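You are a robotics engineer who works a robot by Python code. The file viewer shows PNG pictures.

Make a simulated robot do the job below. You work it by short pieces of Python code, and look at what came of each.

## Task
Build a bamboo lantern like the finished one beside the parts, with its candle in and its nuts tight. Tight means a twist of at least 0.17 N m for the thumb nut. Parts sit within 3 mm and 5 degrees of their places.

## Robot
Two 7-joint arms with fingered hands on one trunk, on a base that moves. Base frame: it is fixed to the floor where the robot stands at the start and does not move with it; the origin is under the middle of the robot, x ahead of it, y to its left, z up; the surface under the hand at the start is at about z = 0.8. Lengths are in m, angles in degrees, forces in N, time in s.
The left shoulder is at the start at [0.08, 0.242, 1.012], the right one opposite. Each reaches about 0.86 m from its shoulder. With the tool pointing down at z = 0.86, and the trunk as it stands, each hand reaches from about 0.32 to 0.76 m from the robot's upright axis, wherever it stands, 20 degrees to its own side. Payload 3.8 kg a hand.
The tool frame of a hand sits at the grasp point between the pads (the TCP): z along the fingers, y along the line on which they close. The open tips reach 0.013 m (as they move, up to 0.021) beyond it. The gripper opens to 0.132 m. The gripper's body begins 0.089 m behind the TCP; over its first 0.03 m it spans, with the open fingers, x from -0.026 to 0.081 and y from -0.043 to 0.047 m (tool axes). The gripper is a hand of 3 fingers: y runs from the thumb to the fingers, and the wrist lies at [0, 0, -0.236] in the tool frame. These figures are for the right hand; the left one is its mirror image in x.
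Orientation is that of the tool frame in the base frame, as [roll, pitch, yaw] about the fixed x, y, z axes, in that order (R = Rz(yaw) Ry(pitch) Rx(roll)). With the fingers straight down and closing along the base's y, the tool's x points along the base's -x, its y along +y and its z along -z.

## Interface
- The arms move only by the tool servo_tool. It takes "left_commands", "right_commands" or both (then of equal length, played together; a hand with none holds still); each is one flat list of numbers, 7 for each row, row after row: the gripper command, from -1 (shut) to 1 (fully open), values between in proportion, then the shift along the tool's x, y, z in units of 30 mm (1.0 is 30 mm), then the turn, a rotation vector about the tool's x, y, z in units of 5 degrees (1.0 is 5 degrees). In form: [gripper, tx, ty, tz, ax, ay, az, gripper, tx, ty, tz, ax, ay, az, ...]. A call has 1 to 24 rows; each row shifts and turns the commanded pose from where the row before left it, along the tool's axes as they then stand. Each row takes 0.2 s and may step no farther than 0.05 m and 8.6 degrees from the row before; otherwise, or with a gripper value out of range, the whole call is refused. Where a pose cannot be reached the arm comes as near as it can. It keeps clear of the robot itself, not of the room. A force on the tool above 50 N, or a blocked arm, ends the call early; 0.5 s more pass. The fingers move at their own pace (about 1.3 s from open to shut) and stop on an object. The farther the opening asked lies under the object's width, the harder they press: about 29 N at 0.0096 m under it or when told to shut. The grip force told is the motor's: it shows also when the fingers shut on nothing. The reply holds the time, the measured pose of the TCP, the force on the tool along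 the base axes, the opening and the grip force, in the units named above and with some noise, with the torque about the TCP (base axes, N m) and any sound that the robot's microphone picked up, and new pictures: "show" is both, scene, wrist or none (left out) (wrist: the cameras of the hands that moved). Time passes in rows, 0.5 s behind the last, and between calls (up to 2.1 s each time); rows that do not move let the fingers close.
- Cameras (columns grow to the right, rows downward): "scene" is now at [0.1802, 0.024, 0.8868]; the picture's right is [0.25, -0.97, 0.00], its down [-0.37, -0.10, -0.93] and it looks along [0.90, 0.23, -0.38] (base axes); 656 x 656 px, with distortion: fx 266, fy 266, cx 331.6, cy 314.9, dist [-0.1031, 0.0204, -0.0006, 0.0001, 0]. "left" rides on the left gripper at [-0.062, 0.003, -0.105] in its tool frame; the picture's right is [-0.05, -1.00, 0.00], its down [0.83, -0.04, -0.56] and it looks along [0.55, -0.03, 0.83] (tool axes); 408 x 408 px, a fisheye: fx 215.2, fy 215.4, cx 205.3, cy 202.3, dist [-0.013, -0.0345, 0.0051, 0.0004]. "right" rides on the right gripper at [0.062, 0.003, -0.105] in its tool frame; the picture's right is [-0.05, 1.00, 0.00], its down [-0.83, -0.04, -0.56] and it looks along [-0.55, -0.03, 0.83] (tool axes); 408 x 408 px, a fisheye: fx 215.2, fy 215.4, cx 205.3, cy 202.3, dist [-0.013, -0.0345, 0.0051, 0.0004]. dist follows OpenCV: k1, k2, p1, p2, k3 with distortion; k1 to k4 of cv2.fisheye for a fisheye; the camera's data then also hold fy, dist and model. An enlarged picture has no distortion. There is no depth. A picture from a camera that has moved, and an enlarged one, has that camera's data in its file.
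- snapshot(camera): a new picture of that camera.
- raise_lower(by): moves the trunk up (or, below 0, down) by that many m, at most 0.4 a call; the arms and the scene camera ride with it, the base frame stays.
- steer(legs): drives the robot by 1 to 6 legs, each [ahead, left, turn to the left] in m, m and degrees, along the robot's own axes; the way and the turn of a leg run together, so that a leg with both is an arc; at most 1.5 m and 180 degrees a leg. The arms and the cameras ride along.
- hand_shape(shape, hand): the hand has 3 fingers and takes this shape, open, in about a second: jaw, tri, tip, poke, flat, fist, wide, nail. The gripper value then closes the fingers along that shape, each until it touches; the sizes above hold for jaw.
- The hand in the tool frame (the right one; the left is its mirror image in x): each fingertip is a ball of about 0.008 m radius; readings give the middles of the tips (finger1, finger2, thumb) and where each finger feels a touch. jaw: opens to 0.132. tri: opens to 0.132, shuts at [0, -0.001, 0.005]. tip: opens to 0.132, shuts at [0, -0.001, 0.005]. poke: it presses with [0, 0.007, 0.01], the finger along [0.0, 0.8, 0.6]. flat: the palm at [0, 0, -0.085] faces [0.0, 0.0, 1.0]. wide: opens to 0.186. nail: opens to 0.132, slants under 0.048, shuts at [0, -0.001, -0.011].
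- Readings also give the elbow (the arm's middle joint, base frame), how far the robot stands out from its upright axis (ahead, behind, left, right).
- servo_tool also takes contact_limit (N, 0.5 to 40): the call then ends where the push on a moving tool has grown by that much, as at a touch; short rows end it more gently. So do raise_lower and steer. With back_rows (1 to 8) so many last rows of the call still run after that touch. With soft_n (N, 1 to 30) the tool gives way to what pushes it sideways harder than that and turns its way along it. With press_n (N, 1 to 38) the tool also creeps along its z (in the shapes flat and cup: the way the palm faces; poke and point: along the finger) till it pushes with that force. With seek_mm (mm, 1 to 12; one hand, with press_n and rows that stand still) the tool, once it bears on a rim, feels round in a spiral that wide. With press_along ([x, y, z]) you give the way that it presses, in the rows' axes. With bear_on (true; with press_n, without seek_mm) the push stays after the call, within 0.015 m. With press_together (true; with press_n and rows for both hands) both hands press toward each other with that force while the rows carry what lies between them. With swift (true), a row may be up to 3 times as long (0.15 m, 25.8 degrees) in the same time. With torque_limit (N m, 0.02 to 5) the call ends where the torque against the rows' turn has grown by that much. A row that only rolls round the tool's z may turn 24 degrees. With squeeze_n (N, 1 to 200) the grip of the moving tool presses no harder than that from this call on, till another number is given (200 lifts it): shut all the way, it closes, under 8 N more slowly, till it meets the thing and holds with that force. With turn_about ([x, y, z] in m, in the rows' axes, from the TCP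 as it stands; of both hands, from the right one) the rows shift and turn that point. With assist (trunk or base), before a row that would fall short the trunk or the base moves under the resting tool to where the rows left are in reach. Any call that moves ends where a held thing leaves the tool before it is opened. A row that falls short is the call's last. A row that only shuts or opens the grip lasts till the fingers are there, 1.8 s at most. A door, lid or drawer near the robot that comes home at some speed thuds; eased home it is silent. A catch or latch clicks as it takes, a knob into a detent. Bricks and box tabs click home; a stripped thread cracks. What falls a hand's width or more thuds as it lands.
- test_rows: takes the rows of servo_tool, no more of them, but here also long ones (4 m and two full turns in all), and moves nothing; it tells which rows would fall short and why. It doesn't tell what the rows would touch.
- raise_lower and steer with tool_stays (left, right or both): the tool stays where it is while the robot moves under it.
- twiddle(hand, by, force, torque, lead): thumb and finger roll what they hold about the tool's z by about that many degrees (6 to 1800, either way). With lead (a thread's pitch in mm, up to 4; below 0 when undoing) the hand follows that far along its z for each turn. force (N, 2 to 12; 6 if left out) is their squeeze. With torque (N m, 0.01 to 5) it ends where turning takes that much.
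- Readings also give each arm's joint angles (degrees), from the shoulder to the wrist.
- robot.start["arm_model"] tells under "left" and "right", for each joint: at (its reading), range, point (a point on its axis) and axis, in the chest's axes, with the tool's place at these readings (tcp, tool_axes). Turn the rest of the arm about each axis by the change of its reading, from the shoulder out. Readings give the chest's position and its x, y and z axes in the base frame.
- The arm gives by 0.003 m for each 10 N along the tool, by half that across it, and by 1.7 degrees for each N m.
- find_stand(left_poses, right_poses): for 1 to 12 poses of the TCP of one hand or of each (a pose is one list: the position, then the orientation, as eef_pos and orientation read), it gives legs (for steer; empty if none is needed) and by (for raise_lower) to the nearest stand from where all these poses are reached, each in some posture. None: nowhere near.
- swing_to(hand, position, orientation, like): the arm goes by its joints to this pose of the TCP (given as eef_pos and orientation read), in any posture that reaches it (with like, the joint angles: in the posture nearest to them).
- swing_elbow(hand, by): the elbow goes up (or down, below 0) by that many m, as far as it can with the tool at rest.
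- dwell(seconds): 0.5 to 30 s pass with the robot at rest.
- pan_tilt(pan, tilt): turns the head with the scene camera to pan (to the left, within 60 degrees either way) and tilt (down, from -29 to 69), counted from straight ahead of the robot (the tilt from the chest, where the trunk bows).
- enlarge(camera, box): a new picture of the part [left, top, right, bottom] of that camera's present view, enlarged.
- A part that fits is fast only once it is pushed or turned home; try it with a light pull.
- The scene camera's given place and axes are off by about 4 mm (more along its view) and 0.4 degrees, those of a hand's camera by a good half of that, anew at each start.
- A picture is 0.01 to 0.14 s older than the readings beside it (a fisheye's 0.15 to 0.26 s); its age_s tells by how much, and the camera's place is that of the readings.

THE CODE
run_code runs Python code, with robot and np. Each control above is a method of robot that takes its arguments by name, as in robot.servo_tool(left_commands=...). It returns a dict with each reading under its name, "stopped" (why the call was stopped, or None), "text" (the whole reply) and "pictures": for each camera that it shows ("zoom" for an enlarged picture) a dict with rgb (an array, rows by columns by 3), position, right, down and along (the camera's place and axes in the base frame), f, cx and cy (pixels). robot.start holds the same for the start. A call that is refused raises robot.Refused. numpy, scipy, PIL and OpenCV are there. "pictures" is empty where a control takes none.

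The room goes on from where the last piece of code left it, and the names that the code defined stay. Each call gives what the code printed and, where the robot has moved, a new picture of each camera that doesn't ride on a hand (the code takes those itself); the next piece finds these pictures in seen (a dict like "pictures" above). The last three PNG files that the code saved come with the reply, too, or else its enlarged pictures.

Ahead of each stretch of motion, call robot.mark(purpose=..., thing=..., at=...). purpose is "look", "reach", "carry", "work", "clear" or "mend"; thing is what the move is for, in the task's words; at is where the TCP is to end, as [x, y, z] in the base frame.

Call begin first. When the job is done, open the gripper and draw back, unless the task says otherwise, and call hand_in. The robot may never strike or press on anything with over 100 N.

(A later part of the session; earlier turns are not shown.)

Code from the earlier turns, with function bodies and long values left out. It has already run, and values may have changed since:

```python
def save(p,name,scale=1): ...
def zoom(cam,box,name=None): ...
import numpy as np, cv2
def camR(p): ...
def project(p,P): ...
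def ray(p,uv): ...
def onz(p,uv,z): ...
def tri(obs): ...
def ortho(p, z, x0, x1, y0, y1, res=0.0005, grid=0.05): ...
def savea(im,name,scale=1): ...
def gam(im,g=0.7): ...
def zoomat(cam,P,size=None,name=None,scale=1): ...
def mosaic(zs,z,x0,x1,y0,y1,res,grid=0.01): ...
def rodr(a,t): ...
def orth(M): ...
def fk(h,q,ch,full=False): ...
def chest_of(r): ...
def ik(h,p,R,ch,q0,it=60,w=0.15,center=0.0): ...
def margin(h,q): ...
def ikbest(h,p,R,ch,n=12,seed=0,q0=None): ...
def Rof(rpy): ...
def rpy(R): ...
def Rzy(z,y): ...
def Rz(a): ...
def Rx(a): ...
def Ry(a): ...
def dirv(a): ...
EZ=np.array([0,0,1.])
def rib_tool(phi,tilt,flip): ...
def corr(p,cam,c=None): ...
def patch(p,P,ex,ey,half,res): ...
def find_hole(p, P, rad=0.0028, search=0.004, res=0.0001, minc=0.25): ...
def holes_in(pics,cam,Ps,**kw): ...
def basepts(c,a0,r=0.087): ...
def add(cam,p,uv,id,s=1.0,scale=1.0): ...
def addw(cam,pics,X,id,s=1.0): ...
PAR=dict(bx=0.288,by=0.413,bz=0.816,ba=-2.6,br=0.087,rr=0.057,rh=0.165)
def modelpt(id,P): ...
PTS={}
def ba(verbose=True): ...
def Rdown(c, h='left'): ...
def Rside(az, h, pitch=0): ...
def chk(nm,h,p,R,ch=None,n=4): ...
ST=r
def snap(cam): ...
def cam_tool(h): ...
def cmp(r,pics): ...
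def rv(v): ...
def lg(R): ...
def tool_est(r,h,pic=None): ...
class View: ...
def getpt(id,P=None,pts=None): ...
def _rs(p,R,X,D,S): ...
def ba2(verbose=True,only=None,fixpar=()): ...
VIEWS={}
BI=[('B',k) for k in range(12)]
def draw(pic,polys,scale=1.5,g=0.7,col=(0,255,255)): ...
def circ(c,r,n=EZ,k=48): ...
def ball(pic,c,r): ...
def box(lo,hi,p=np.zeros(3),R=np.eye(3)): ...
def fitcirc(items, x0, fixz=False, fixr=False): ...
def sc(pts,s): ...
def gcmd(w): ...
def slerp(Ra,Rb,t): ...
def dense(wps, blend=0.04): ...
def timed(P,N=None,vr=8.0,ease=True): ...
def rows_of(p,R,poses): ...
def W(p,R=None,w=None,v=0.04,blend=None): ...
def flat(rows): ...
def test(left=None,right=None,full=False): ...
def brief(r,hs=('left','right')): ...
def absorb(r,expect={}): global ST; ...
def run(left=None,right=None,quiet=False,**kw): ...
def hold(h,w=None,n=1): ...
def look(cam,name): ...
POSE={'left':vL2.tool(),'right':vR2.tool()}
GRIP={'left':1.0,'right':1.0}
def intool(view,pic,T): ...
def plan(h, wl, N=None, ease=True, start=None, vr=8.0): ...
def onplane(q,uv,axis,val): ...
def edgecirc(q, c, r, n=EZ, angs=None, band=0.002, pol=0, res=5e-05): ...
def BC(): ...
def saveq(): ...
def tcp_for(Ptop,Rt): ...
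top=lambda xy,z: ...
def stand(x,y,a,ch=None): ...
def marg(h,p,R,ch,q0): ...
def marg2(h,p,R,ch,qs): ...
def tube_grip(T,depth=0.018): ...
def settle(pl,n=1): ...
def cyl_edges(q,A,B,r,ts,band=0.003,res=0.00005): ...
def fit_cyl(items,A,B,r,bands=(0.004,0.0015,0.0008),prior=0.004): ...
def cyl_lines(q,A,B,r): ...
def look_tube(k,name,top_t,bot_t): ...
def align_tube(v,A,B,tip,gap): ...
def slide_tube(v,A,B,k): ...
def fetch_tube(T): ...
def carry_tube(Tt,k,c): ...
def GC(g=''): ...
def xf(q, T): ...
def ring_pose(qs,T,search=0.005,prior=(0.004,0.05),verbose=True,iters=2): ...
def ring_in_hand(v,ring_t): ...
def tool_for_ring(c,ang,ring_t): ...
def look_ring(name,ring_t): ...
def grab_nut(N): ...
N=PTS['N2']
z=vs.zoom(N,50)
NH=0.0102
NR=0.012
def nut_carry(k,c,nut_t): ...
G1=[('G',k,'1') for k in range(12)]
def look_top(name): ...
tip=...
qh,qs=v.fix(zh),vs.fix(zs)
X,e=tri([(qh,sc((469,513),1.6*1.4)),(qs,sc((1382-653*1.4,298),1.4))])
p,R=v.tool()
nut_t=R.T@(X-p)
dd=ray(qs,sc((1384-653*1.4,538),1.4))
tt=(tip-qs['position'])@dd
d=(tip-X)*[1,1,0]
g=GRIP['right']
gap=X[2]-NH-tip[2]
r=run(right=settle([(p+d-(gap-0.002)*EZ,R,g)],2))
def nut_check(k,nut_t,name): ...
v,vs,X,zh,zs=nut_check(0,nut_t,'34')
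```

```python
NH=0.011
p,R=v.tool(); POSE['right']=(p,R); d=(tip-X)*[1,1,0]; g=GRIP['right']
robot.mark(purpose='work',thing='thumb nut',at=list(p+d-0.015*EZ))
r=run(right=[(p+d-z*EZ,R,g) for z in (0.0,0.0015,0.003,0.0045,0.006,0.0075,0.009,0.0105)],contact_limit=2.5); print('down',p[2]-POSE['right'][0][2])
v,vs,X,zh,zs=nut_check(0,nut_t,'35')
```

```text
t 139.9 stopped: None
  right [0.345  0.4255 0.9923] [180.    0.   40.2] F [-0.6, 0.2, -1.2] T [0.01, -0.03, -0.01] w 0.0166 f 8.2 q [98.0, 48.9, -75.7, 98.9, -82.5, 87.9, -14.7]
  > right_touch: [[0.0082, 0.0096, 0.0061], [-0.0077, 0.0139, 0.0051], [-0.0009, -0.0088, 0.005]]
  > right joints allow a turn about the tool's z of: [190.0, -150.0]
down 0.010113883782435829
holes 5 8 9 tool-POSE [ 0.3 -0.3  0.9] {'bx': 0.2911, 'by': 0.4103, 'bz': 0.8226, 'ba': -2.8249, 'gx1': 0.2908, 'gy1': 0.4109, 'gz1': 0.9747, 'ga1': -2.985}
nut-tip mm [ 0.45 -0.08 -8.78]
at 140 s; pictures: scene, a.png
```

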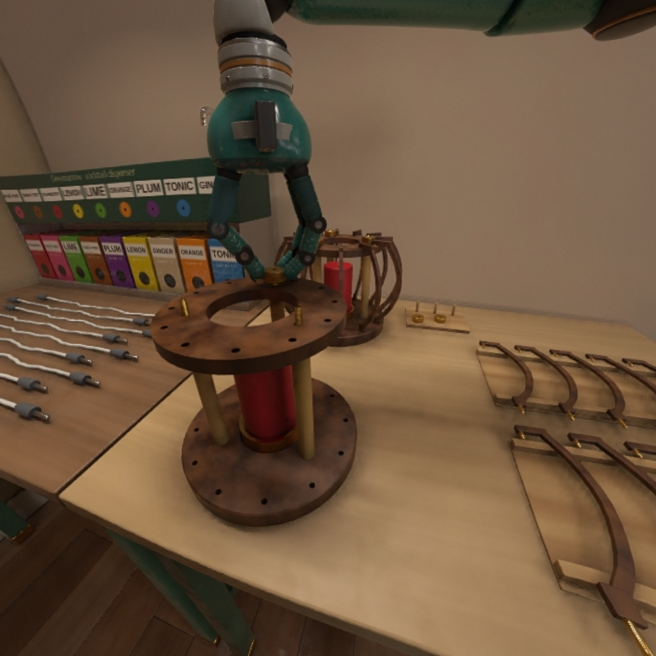

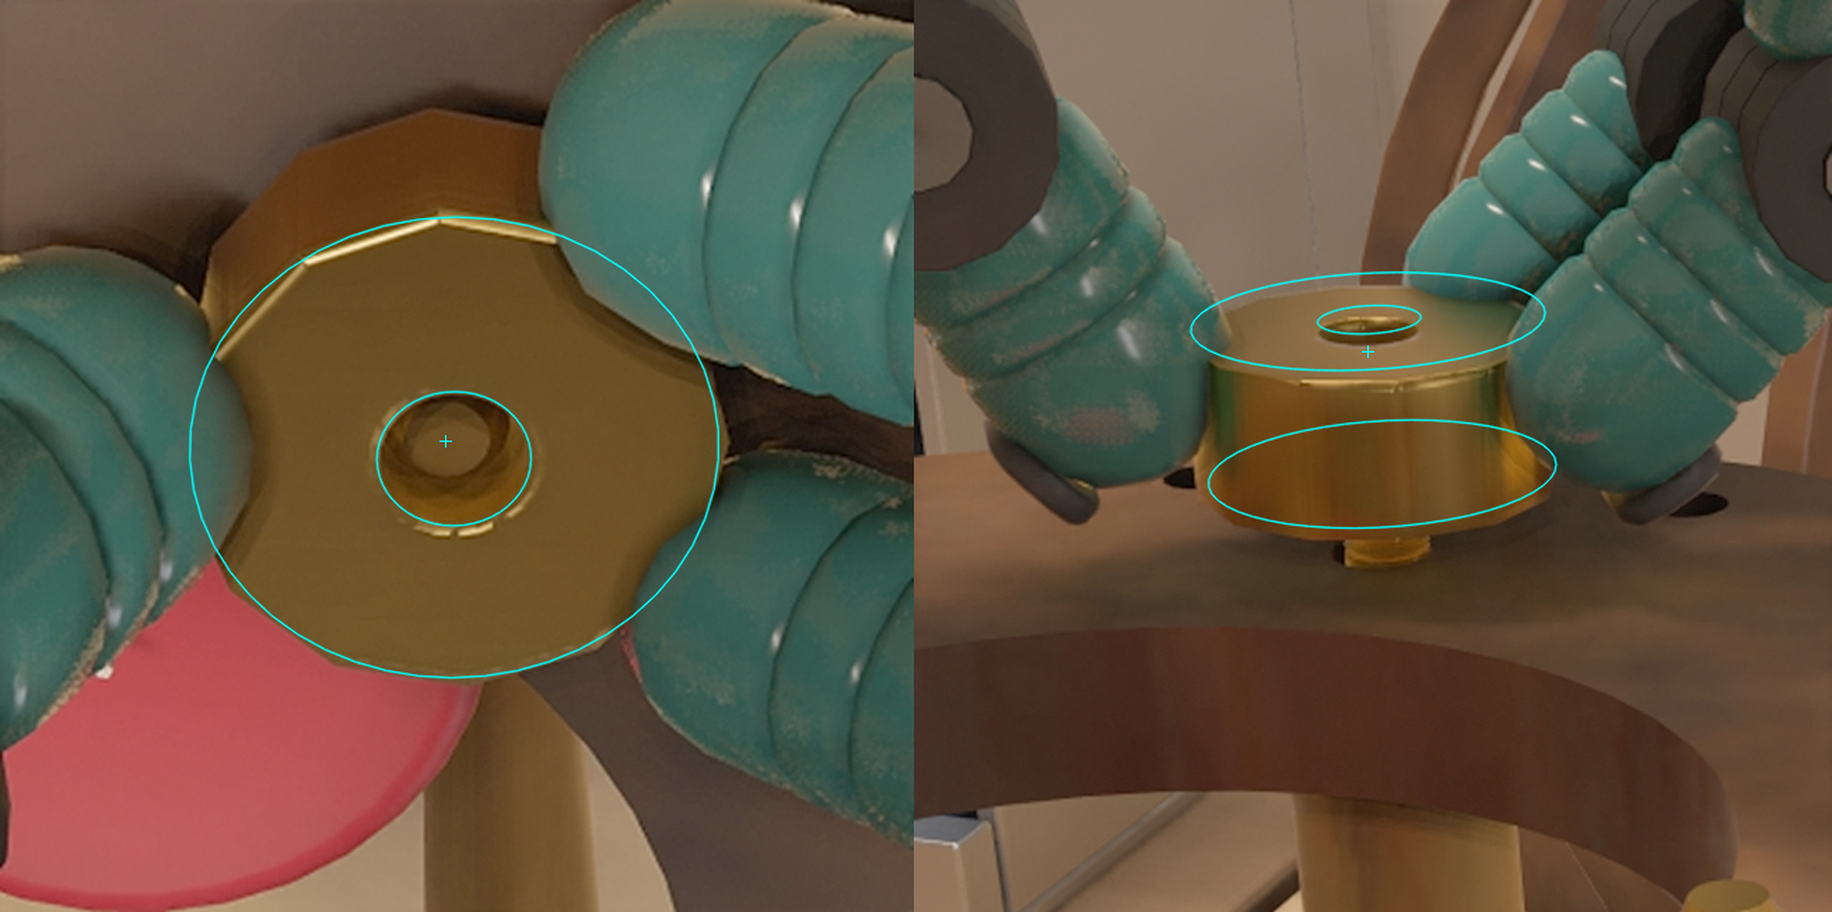

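```python
p,R=POSE['right']; g=GRIP['right']
r=run(right=[(p-z*EZ,R,g) for z in (0.001,0.002,0.003,0.004,0.005,0.006)],contact_limit=2.5); print('down',p[2]-POSE['right'][0][2])
def nut_view(k,name='a.png'):
    v=look('right','tmp'); vs=look('scene','tmp2'); zs_=[vs.zoom(GC('1')+0.06*dirv(a)) for a in (180,240,300)]
    P=getpt(('RT',k))*[1,1,0]+PAR['gz1']*EZ
    zh=v.zoom(P+0.011*EZ,70); zs=vs.zoom(P+0.007*EZ,60 if k==0 else 80); q=vs.fix(zs)
    n=np.cross(EZ,P-q['position']); n/=np.linalg.norm(n); f=np.cross(EZ,n)
    if f@(q['position']-P)<0: f=-f
    ticks=[np.array([P+NR*f+i*0.001*EZ,P+NR*f+i*0.001*EZ+(0.002 if i%5==0 else 0.001)*n]) for i in range(16)]
    savea(np.hstack([draw(v.fix(zh),[],1.6)[:652],draw(q,ticks+[circ(P,NR)],1.0)[:652]]),name,1.4)
nut_view(0)
```

```text
t 141.1 stopped: stopped in row 3 (right hand): the force on the tool changed by as much as was asked; the commanded pose now lies on the row's line, as far along as the tool got
  right [0.3448 0.4255 0.9922] [180.   -0.   40.2] F [0.0, -0.8, 0.8] T [-0.02, -0.04, 0.01] w 0.0166 f 8.0 q [97.9, 48.8, -75.7, 99.0, -82.7, 87.8, -14.6]
  > right_touch: [[0.0078, 0.0098, 0.0054], [-0.0073, 0.0141, 0.0045], [-0.0015, -0.0089, 0.0039]]
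  > right joints allow a turn about the tool's z of: [190.0, -150.0]
  > stopped in row 3 (right hand): the force on the tool changed by as much as was asked; the commanded pose now lies on the row's line, as far along as the tool got
down 6.979235768578285e-05
at 141 s; pictures: scene, a.png
```

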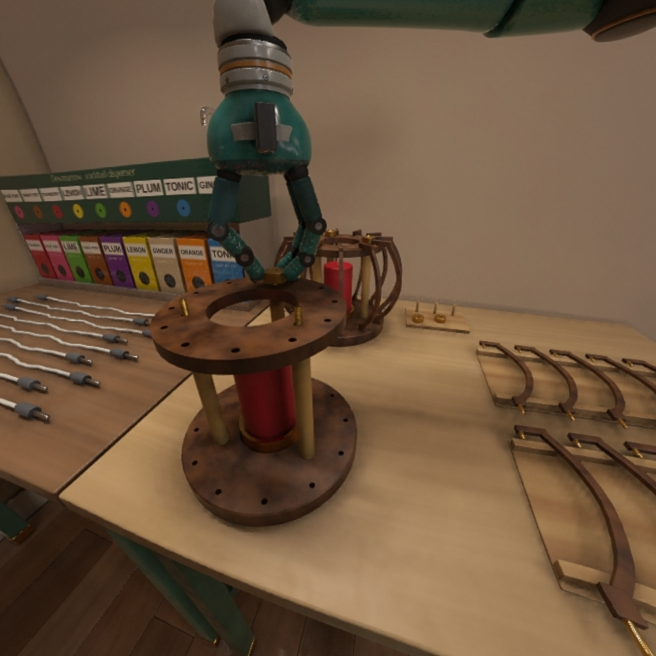

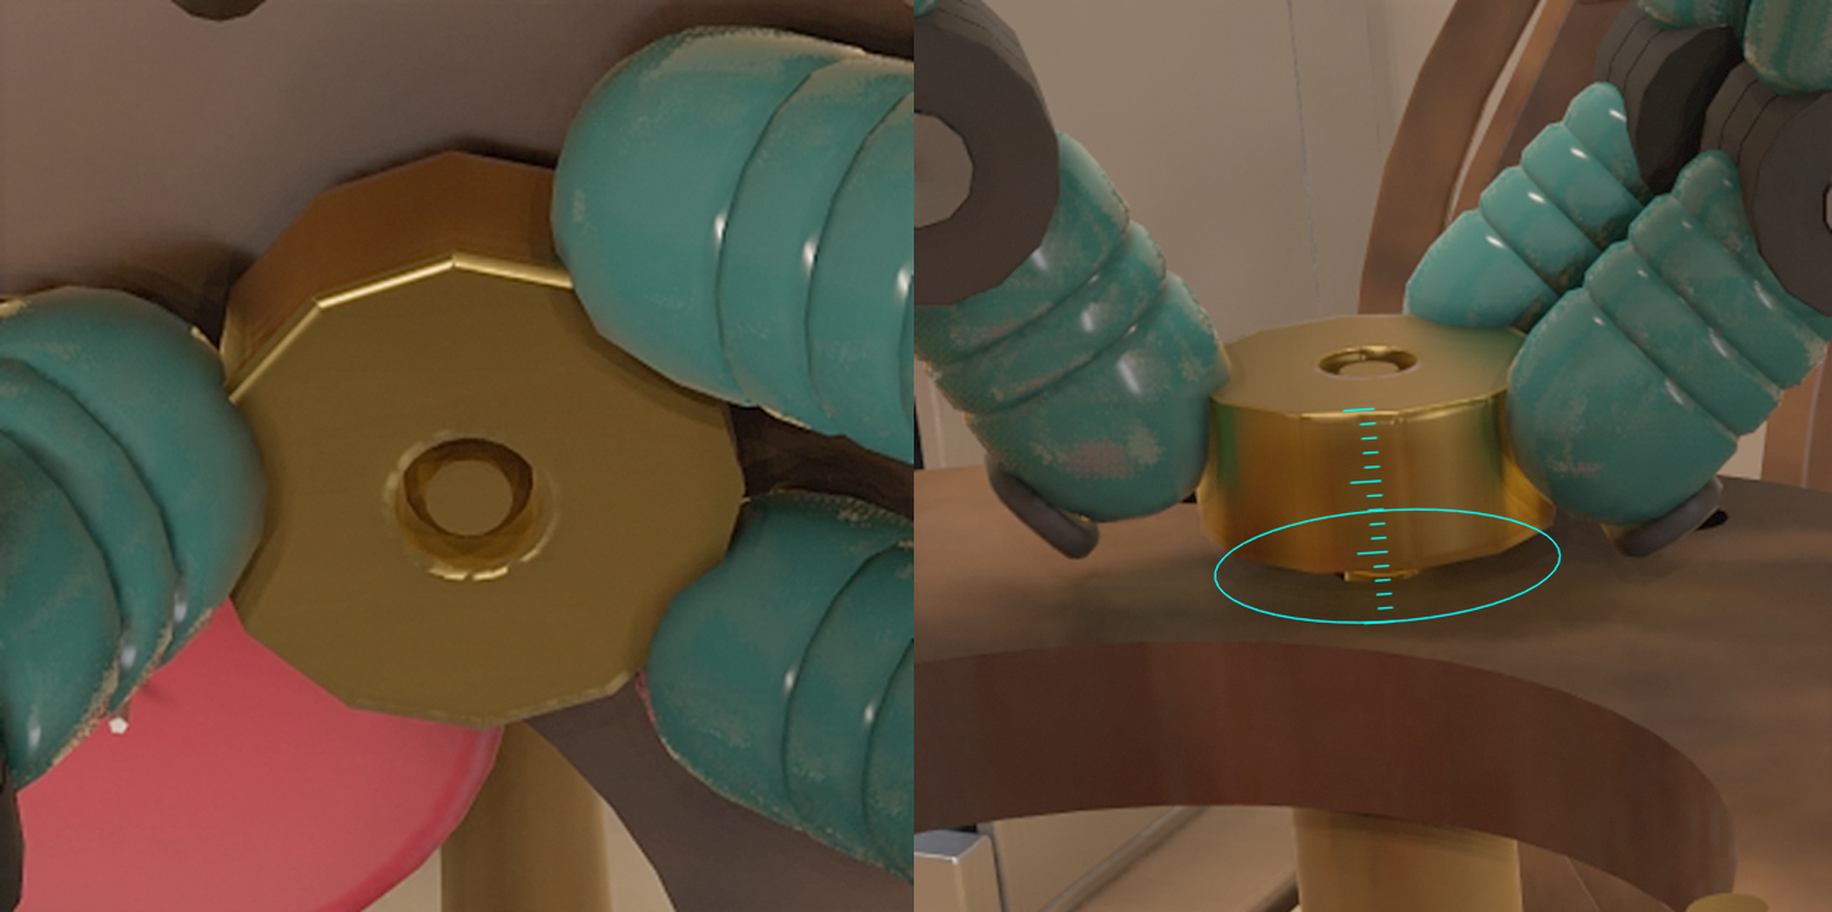

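```python
r=robot.twiddle(hand='right',by=720,force=6,torque=0.22,lead=1.0)
absorb(r,{'right':None}); brief(r,('right',)); print(r['right_fingertips'])
nut_view(0)
```

```text
t 189.3 stopped: None
  right [0.3446 0.4228 0.9885] [-179.8   -0.3   39.4] F [-0.3, 0.3, -0.2] T [-0.02, -0.02, -0.02] w 0.0237 f 0.0 q [90.2, 47.0, -65.6, 99.8, -88.5, 94.8, -13.0]
  > left_mean force: [-0.03, -0.09, -0.24]
  > right_mean force: [0.09, 0.31, 0.08]
  > fingers rolled: 720.0
  > strokes: 6
[[0.0118, 0.0205, 0.0049], [-0.0127, 0.0201, 0.0047], [-0.0005, -0.0203, 0.0038]]
at 189 s; pictures: scene, a.png
```

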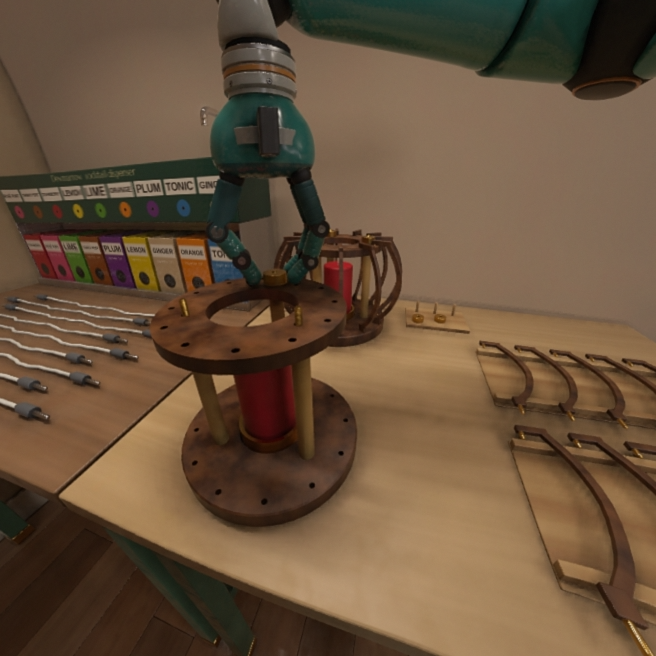

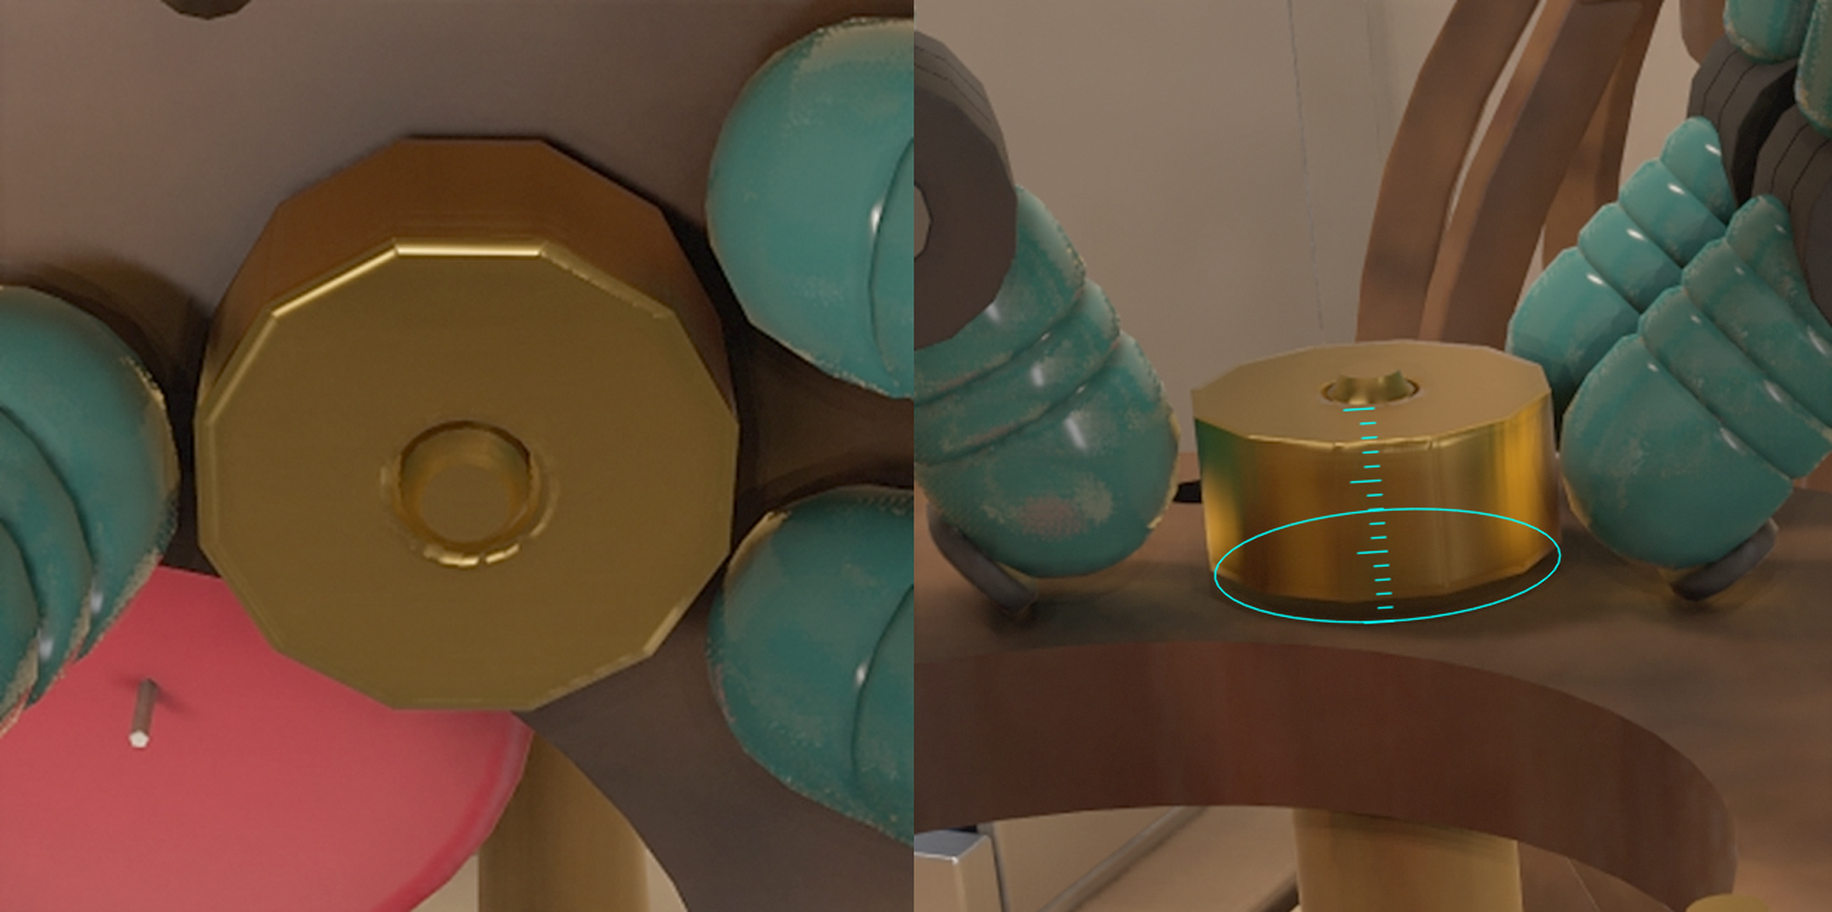

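```python
v,vs=look_top('36'); p,R=v.tool(); tip=getpt(('RT',0)); print(p,rpy(R),(tip-p)*1000)
try: print(robot.test_rows(right_commands=[0,0,0,0.002,0,0,4.6]*3)['text'])
except Exception as e: print(e)
print(ST['text'])
```

```text
holes 6 8 9 tool-POSE [ 0.5  0.1 -0.1] {'bx': 0.2911, 'by': 0.4103, 'bz': 0.8226, 'ba': -2.8232, 'gx1': 0.2908, 'gy1': 0.4108, 'gz1': 0.9747, 'ga1': -2.9885}
[0.3452 0.423  0.9883] [-179.8196   -0.2381   39.4297] [ 0.6934 -0.8442  0.7963]
every row is in reach
right fingertips at the last pose, as now bent (base frame): [[0.346, 0.399, 0.984], [0.325, 0.411, 0.984], [0.356, 0.441, 0.985]]
clock: 189.3
left_eef_pos: [-0.1237, 0.6683, 1.0384]
left_orientation: [-171.6, 0.0, -175.1]
left_ft_force: [0.5, -0.4, 0.0]
left_mean force: [-0.03, -0.09, -0.24]
left_torque: [-0.03, -0.01, 0.05]
left_gripper_width: 0.0681
left_finger_force: 0.0
left_shape: jaw
left_fingertips: [[-0.0122, 0.0421, 0.0045], [0.0121, 0.0422, 0.005], [-0.0006, -0.0425, 0.0044]]
left_joint angles: [83.5, 114.6, -72.4, 120.8, -63.6, 86.0, -105.0]
left_elbow: [-0.3969, 0.5762, 1.2966]
right_eef_pos: [0.3443, 0.4225, 0.9886]
right_orientation: [-179.8, -0.4, 39.3]
right_ft_force: [-0.3, 0.3, -0.2]
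right_mean force: [0.09, 0.31, 0.08]
right_torque: [-0.02, -0.02, -0.02]
right_gripper_width: 0.0237
right_finger_force: 0.0
right_shape: tip
right_fingertips: [[0.0118, 0.0205, 0.0049], [-0.0127, 0.0201, 0.0047], [-0.0005, -0.0203, 0.0038]]
right_joint angles: [90.2, 47.0, -65.6, 99.8, -88.5, 94.8, -13.0]
right_elbow: [0.4499, 0.1455, 1.1968]
trunk travel left (down, up): [-0.475, 0.007]
robot x, y, heading: [-0.0392, 0.1689, 44.8]
stands out: [0.539, 0.28, 0.618, 0.427]
chest position: [-0.0477, 0.1613, 1.178]
chest axes: [[0.7003, 0.6967, -0.1555], [-0.7053, 0.7089, 0.0], [0.1103, 0.1097, 0.9878]]
head pan, tilt: [-24.0, 25.9]
fingers rolled: 720.0
strokes: 6
at 189 s; pictures: scene, 726_zoom.png, 727_zoom.png, 728_zoom.png
```

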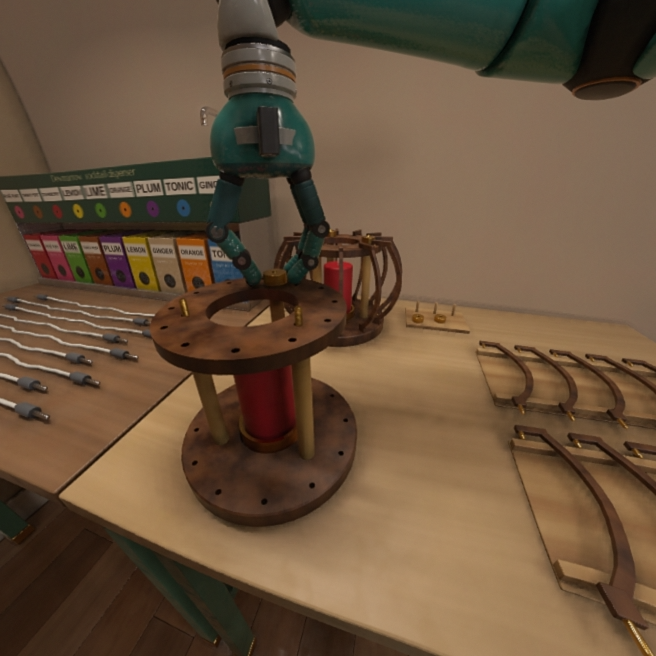

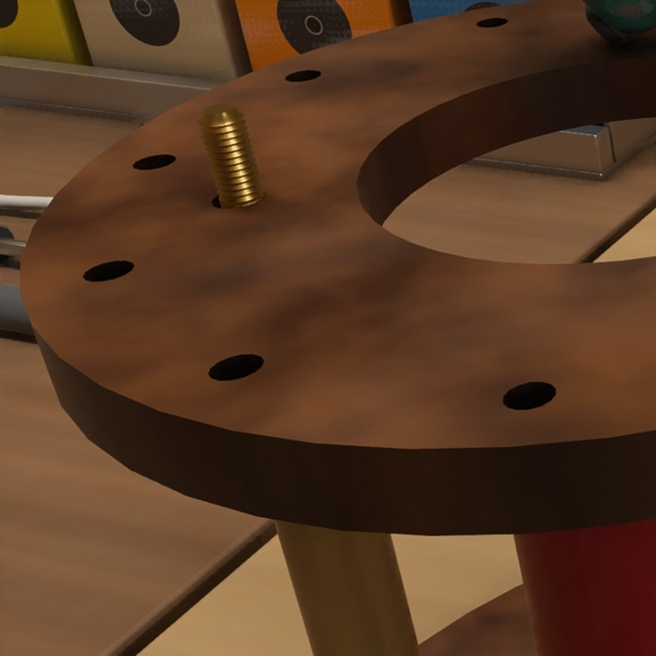

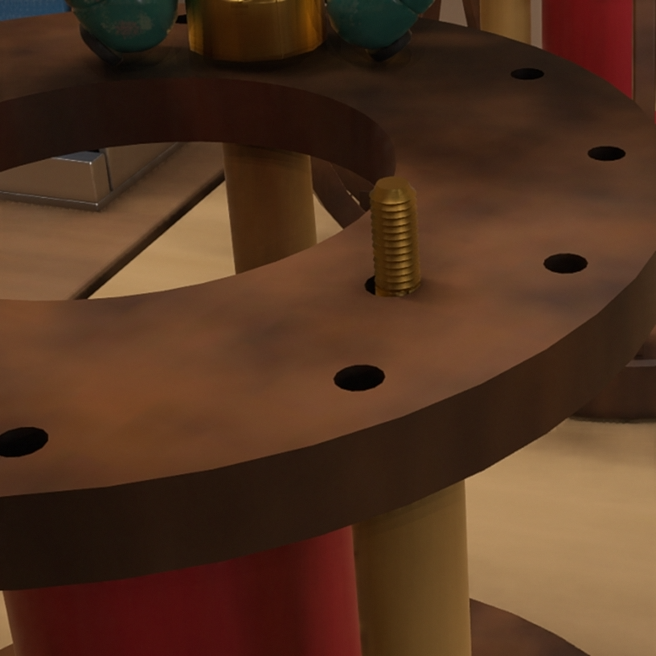

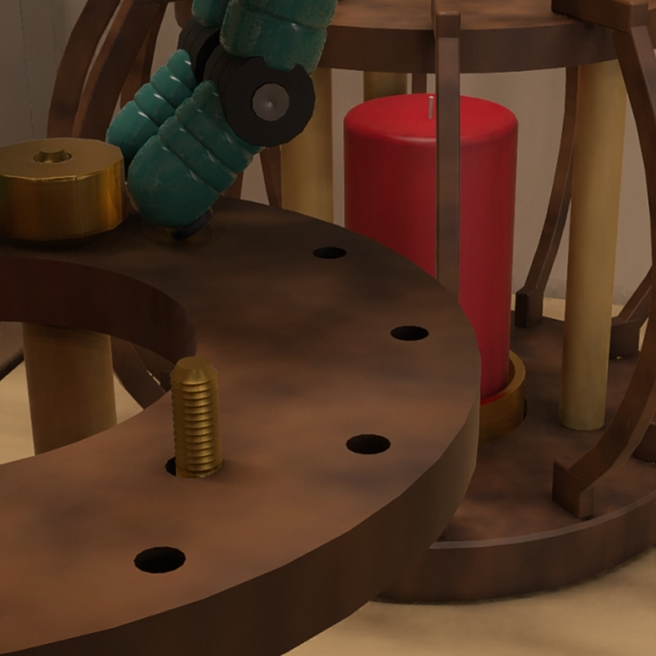

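```python
import inspect
nut_view(0)
print(gcmd(0.024),gcmd(0.0237),gcmd(0.068), gcmd(0.132))
import dis
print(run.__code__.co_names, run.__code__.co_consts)
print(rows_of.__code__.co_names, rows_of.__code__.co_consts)
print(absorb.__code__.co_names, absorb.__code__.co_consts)
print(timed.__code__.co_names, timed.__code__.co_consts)
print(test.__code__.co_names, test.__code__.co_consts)
```

```text
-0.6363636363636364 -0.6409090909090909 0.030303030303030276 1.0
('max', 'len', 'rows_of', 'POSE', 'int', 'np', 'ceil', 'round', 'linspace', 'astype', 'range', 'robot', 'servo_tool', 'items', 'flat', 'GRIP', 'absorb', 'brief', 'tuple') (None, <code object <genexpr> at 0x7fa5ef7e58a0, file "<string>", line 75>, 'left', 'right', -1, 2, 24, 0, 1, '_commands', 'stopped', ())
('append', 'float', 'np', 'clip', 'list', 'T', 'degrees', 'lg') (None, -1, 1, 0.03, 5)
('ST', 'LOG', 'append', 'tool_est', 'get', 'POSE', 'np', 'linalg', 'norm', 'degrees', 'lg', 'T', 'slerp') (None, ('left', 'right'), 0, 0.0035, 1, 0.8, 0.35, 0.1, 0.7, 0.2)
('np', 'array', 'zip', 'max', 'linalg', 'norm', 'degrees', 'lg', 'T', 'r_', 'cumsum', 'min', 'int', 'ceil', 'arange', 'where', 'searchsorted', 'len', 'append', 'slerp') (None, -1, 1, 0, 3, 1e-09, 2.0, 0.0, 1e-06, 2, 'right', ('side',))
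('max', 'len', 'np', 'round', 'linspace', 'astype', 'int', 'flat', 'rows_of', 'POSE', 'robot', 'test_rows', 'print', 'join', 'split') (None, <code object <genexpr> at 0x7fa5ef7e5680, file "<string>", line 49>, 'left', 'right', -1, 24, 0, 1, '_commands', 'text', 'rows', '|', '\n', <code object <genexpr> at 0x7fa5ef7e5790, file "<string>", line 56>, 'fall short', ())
at 189 s; pictures: a.png
```

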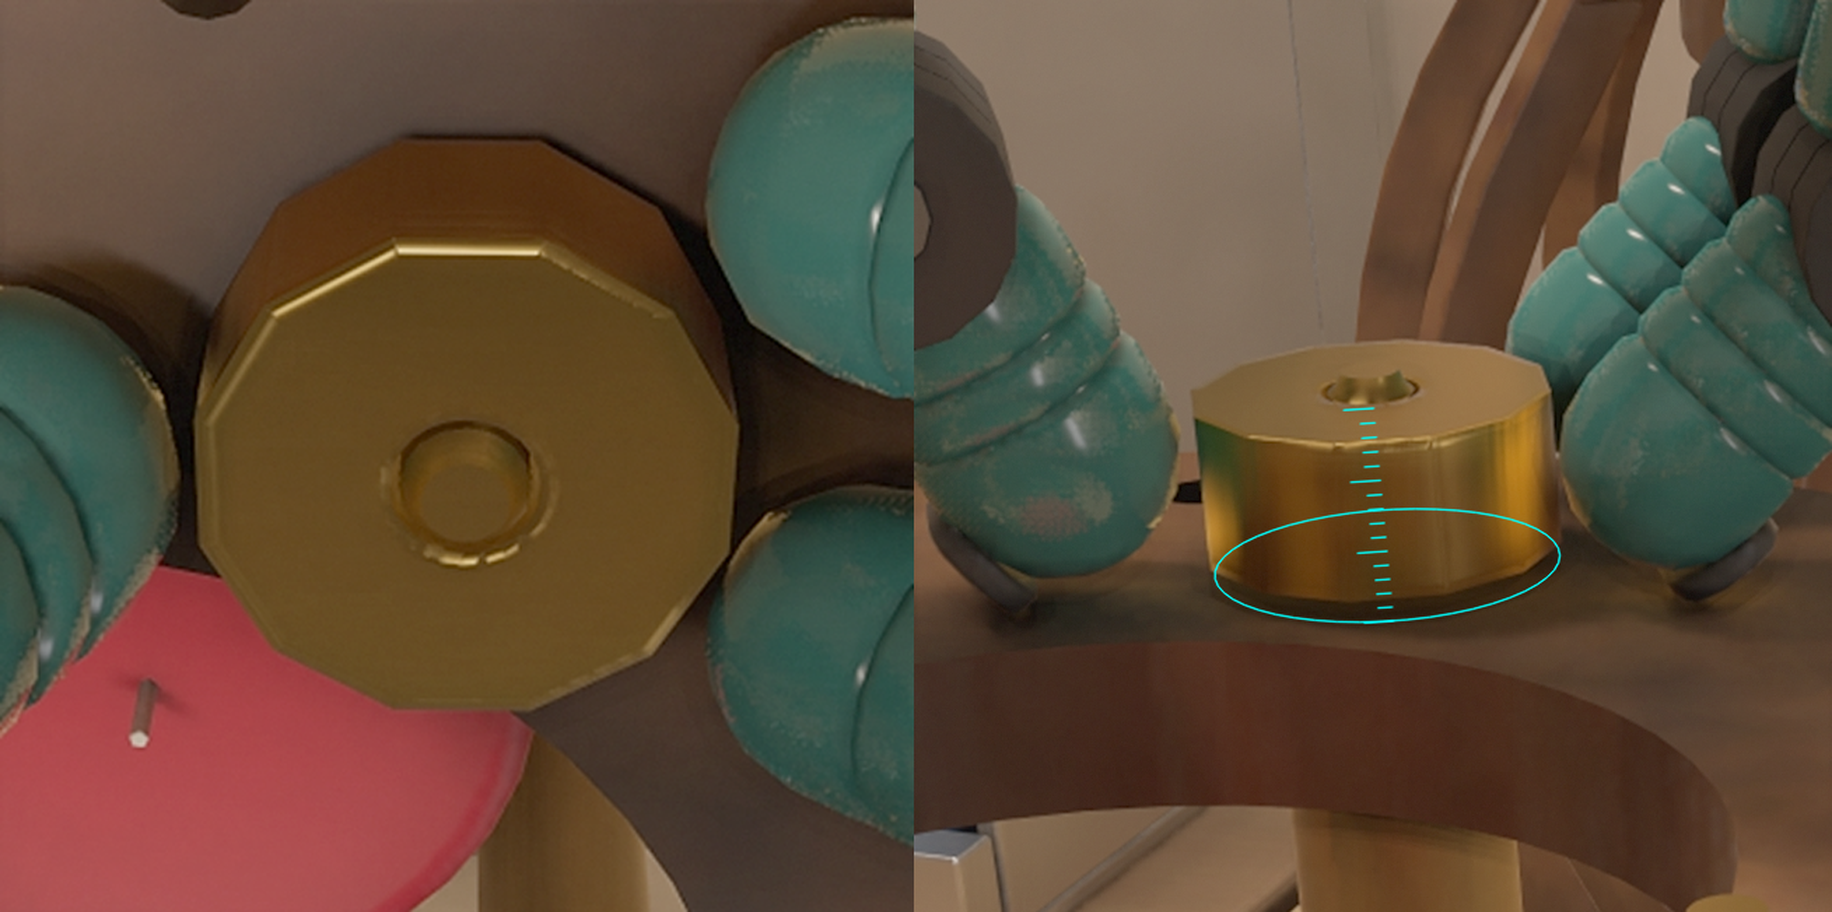

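```python
def roll_rows(deg,g,dz=0.0,step=24.0):
    n=int(np.ceil(abs(deg)/step-1e-9)); return [[g,0,0,dz/n/0.03,0,0,deg/n/5]]*n
def still(g,n=1): return [[g,0,0,0,0,0,0]]*n
def raw(h,rows,quiet=False,**kw):
    p,R=POSE[h]
    for q in rows:
        p=p+R@np.array(q[1:4])*0.03; R=R@rv(np.radians(np.array(q[4:7],float)*5))
    r=robot.servo_tool(**{h+'_commands':[float(x) for q in rows for x in q]},**kw)
    GRIP[h]=rows[-1][0]
    absorb(r,{h:None} if r['stopped'] else {h:(p,R)})
    if not quiet: brief(r,(h,))
    return r
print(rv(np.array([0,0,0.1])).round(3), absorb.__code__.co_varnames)
import dis; dis.dis(absorb)
```

```text
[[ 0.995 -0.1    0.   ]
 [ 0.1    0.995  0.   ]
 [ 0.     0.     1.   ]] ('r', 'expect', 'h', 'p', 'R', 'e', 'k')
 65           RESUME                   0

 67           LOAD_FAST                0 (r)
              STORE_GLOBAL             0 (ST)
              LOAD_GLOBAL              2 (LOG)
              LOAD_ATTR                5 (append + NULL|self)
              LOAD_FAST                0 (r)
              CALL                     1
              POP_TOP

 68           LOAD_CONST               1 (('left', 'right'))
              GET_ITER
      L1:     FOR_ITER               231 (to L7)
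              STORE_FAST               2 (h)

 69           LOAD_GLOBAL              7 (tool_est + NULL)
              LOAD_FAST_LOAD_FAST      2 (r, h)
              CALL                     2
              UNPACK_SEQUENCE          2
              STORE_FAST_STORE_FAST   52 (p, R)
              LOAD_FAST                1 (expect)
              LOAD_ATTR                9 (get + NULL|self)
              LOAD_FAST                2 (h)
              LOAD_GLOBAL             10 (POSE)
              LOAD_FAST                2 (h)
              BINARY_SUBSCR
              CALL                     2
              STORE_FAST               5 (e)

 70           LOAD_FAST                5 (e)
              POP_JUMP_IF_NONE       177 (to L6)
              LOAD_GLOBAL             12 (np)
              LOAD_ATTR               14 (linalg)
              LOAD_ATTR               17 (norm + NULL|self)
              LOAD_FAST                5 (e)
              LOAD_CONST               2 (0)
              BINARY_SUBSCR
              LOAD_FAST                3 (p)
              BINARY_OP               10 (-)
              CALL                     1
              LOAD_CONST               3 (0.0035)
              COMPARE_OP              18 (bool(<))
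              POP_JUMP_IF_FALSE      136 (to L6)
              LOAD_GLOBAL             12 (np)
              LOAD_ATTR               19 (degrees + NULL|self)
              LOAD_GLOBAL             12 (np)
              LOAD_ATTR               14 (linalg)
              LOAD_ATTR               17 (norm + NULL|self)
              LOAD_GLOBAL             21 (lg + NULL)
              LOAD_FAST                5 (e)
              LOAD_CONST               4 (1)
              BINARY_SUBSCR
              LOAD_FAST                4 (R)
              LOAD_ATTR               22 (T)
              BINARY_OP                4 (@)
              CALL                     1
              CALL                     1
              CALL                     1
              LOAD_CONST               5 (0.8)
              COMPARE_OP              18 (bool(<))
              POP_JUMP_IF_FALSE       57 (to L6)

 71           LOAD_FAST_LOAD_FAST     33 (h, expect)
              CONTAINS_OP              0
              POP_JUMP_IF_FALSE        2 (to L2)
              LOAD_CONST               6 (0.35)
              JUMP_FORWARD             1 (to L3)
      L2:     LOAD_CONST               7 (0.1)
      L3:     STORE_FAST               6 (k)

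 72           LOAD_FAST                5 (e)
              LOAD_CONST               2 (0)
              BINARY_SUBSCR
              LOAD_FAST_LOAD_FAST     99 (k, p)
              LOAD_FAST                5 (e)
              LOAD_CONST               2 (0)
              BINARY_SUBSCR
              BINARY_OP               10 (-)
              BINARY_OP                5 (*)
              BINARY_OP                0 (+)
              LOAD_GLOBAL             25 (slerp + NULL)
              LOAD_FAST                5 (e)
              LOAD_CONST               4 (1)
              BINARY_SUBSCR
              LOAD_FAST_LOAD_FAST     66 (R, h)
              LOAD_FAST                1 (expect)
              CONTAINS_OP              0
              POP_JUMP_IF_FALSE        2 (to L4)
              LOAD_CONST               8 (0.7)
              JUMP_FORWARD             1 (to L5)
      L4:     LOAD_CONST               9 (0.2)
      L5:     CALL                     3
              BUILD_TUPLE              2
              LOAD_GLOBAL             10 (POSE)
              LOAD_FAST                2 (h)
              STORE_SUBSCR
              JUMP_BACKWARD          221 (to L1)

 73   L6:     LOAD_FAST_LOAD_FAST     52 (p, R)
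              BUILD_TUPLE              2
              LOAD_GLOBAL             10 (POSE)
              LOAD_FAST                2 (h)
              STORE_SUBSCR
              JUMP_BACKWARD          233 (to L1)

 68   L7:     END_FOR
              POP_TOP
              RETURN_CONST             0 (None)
at 189 s; pictures: none, as the robot has not moved
```

```python
GRIP['right']=gcmd(0.024)
p,R=POSE['right']; d=R.T@np.array([0.0007,-0.0008,0.0010]); g=gcmd(0.031)
rows=[[g,*(d/0.03),0,0,0]]+roll_rows(-135,g)+still(g,2)
print(robot.test_rows(right_commands=[float(x) for q in rows for x in q])['text'][:300])
robot.mark(purpose='work',thing='thumb nut',at=[0.3459,0.4221,0.9893])
r=raw('right',rows)
v,vs=look_top('37'); pt,Rt=v.tool(); print(pt, 'rod in tool mm',(Rt.T@(getpt(('RT',0))-pt)*1000).round(2), rpy(Rt))
nut_view(0)
```

```text
every row is in reach
right fingertips at the last pose, as now bent (base frame): [[0.336, 0.443, 0.985], [0.36, 0.441, 0.985], [0.344, 0.401, 0.986]]
t 191.2 stopped: None
  right [0.3456 0.4221 0.9895] [179.7  -0.1 174.3] F [0.1, -0.1, -0.7] T [0.01, -0.01, 0.01] w 0.0301 f 0.0 q [89.2, 46.7, -64.0, 99.5, -89.0, 96.0, -148.2]
  > left_mean force: [0.01, -0.27, -0.03]
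  > right_mean force: [-0.22, 0.17, 0.2]
  > right joints allow a turn about the tool's z of: [320.0, -20.0]
holes 4 8 9 tool-POSE [ 0.8  0.5 -0.6] {'bx': 0.2911, 'by': 0.4103, 'bz': 0.8227, 'ba': -2.8192, 'gx1': 0.2908, 'gy1': 0.4108, 'gz1': 0.9748, 'ga1': -2.9778}
[0.3464 0.4226 0.9889] rod in tool mm [ 0.52 -0.51 -0.21] [179.7823  -0.2216 173.0336]
at 191 s; pictures: scene, a.png
```

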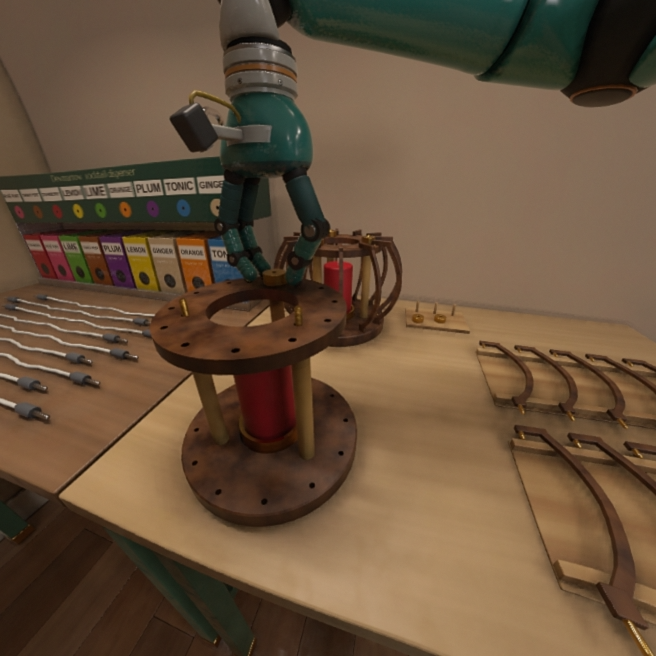

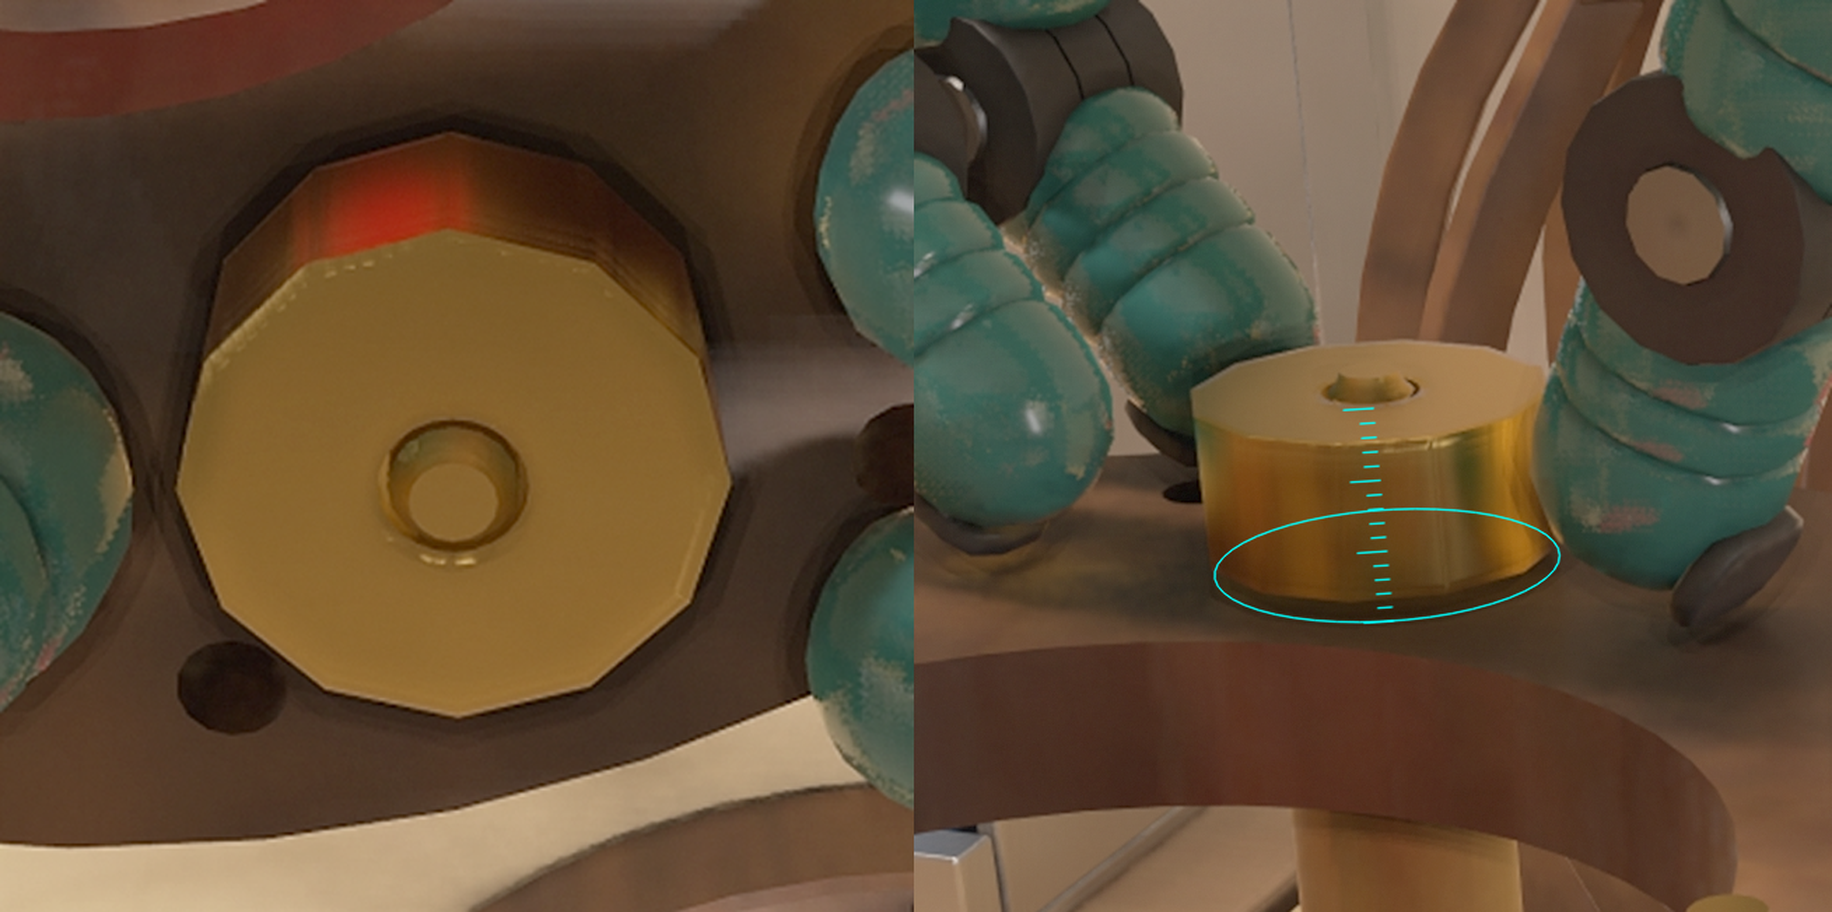

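```python
g=GRIP['right']
rows=[[g,0.0004/0.03,-0.0005/0.03,-0.0005/0.03,0,0,0]]+still(-1.0,1)+roll_rows(312,-1.0,dz=0.00085)
print(robot.test_rows(right_commands=[float(x) for q in rows for x in q])['text'][:300])
r=raw('right',rows,squeeze_n=5,torque_limit=0.15)
print(r['right_fingertips'])
v,vs=look_top('38'); pt,Rt=v.tool(); print(pt, 'rod in tool mm',(Rt.T@(getpt(('RT',0))-pt)*1000).round(2), rpy(Rt))
nut_view(0)
```

```text
every row is in reach
right fingertips at the last pose, as now bent (base frame): [[0.322, 0.43, 0.984], [0.339, 0.446, 0.984], [0.363, 0.403, 0.985]]
t 195.0 stopped: None
  right [0.3456 0.4217 0.9893] [ 179.8    0.2 -137.7] F [2.3, 2.7, 0.5] T [0.01, 0.02, 0.06] w 0.0148 f 4.7 q [90.5, 47.5, -65.9, 100.0, -88.2, 94.4, 164.1]
  > right_touch: [[0.0074, 0.0094, 0.0055], [-0.0081, 0.0088, 0.0053], [0.0023, -0.0119, 0.004]]
  > right joints allow a turn about the tool's z of: [10.0, -330.0]
[[0.0115, 0.0146, 0.0054], [-0.0126, 0.0136, 0.0049], [-0.0003, -0.0184, 0.0041]]
holes 0 8 9 tool-POSE [ 1.1  0.2 -0.1] {'bx': 0.2911, 'by': 0.4103, 'bz': 0.8227, 'ba': -2.8191, 'gx1': 0.2908, 'gy1': 0.4108, 'gz1': 0.9748, 'ga1': -2.9806}
[0.3467 0.4219 0.9892] rod in tool mm [0.47 0.7  0.07] [ 179.7808    0.3014 -137.7259]
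at 195 s; pictures: scene, a.png
```

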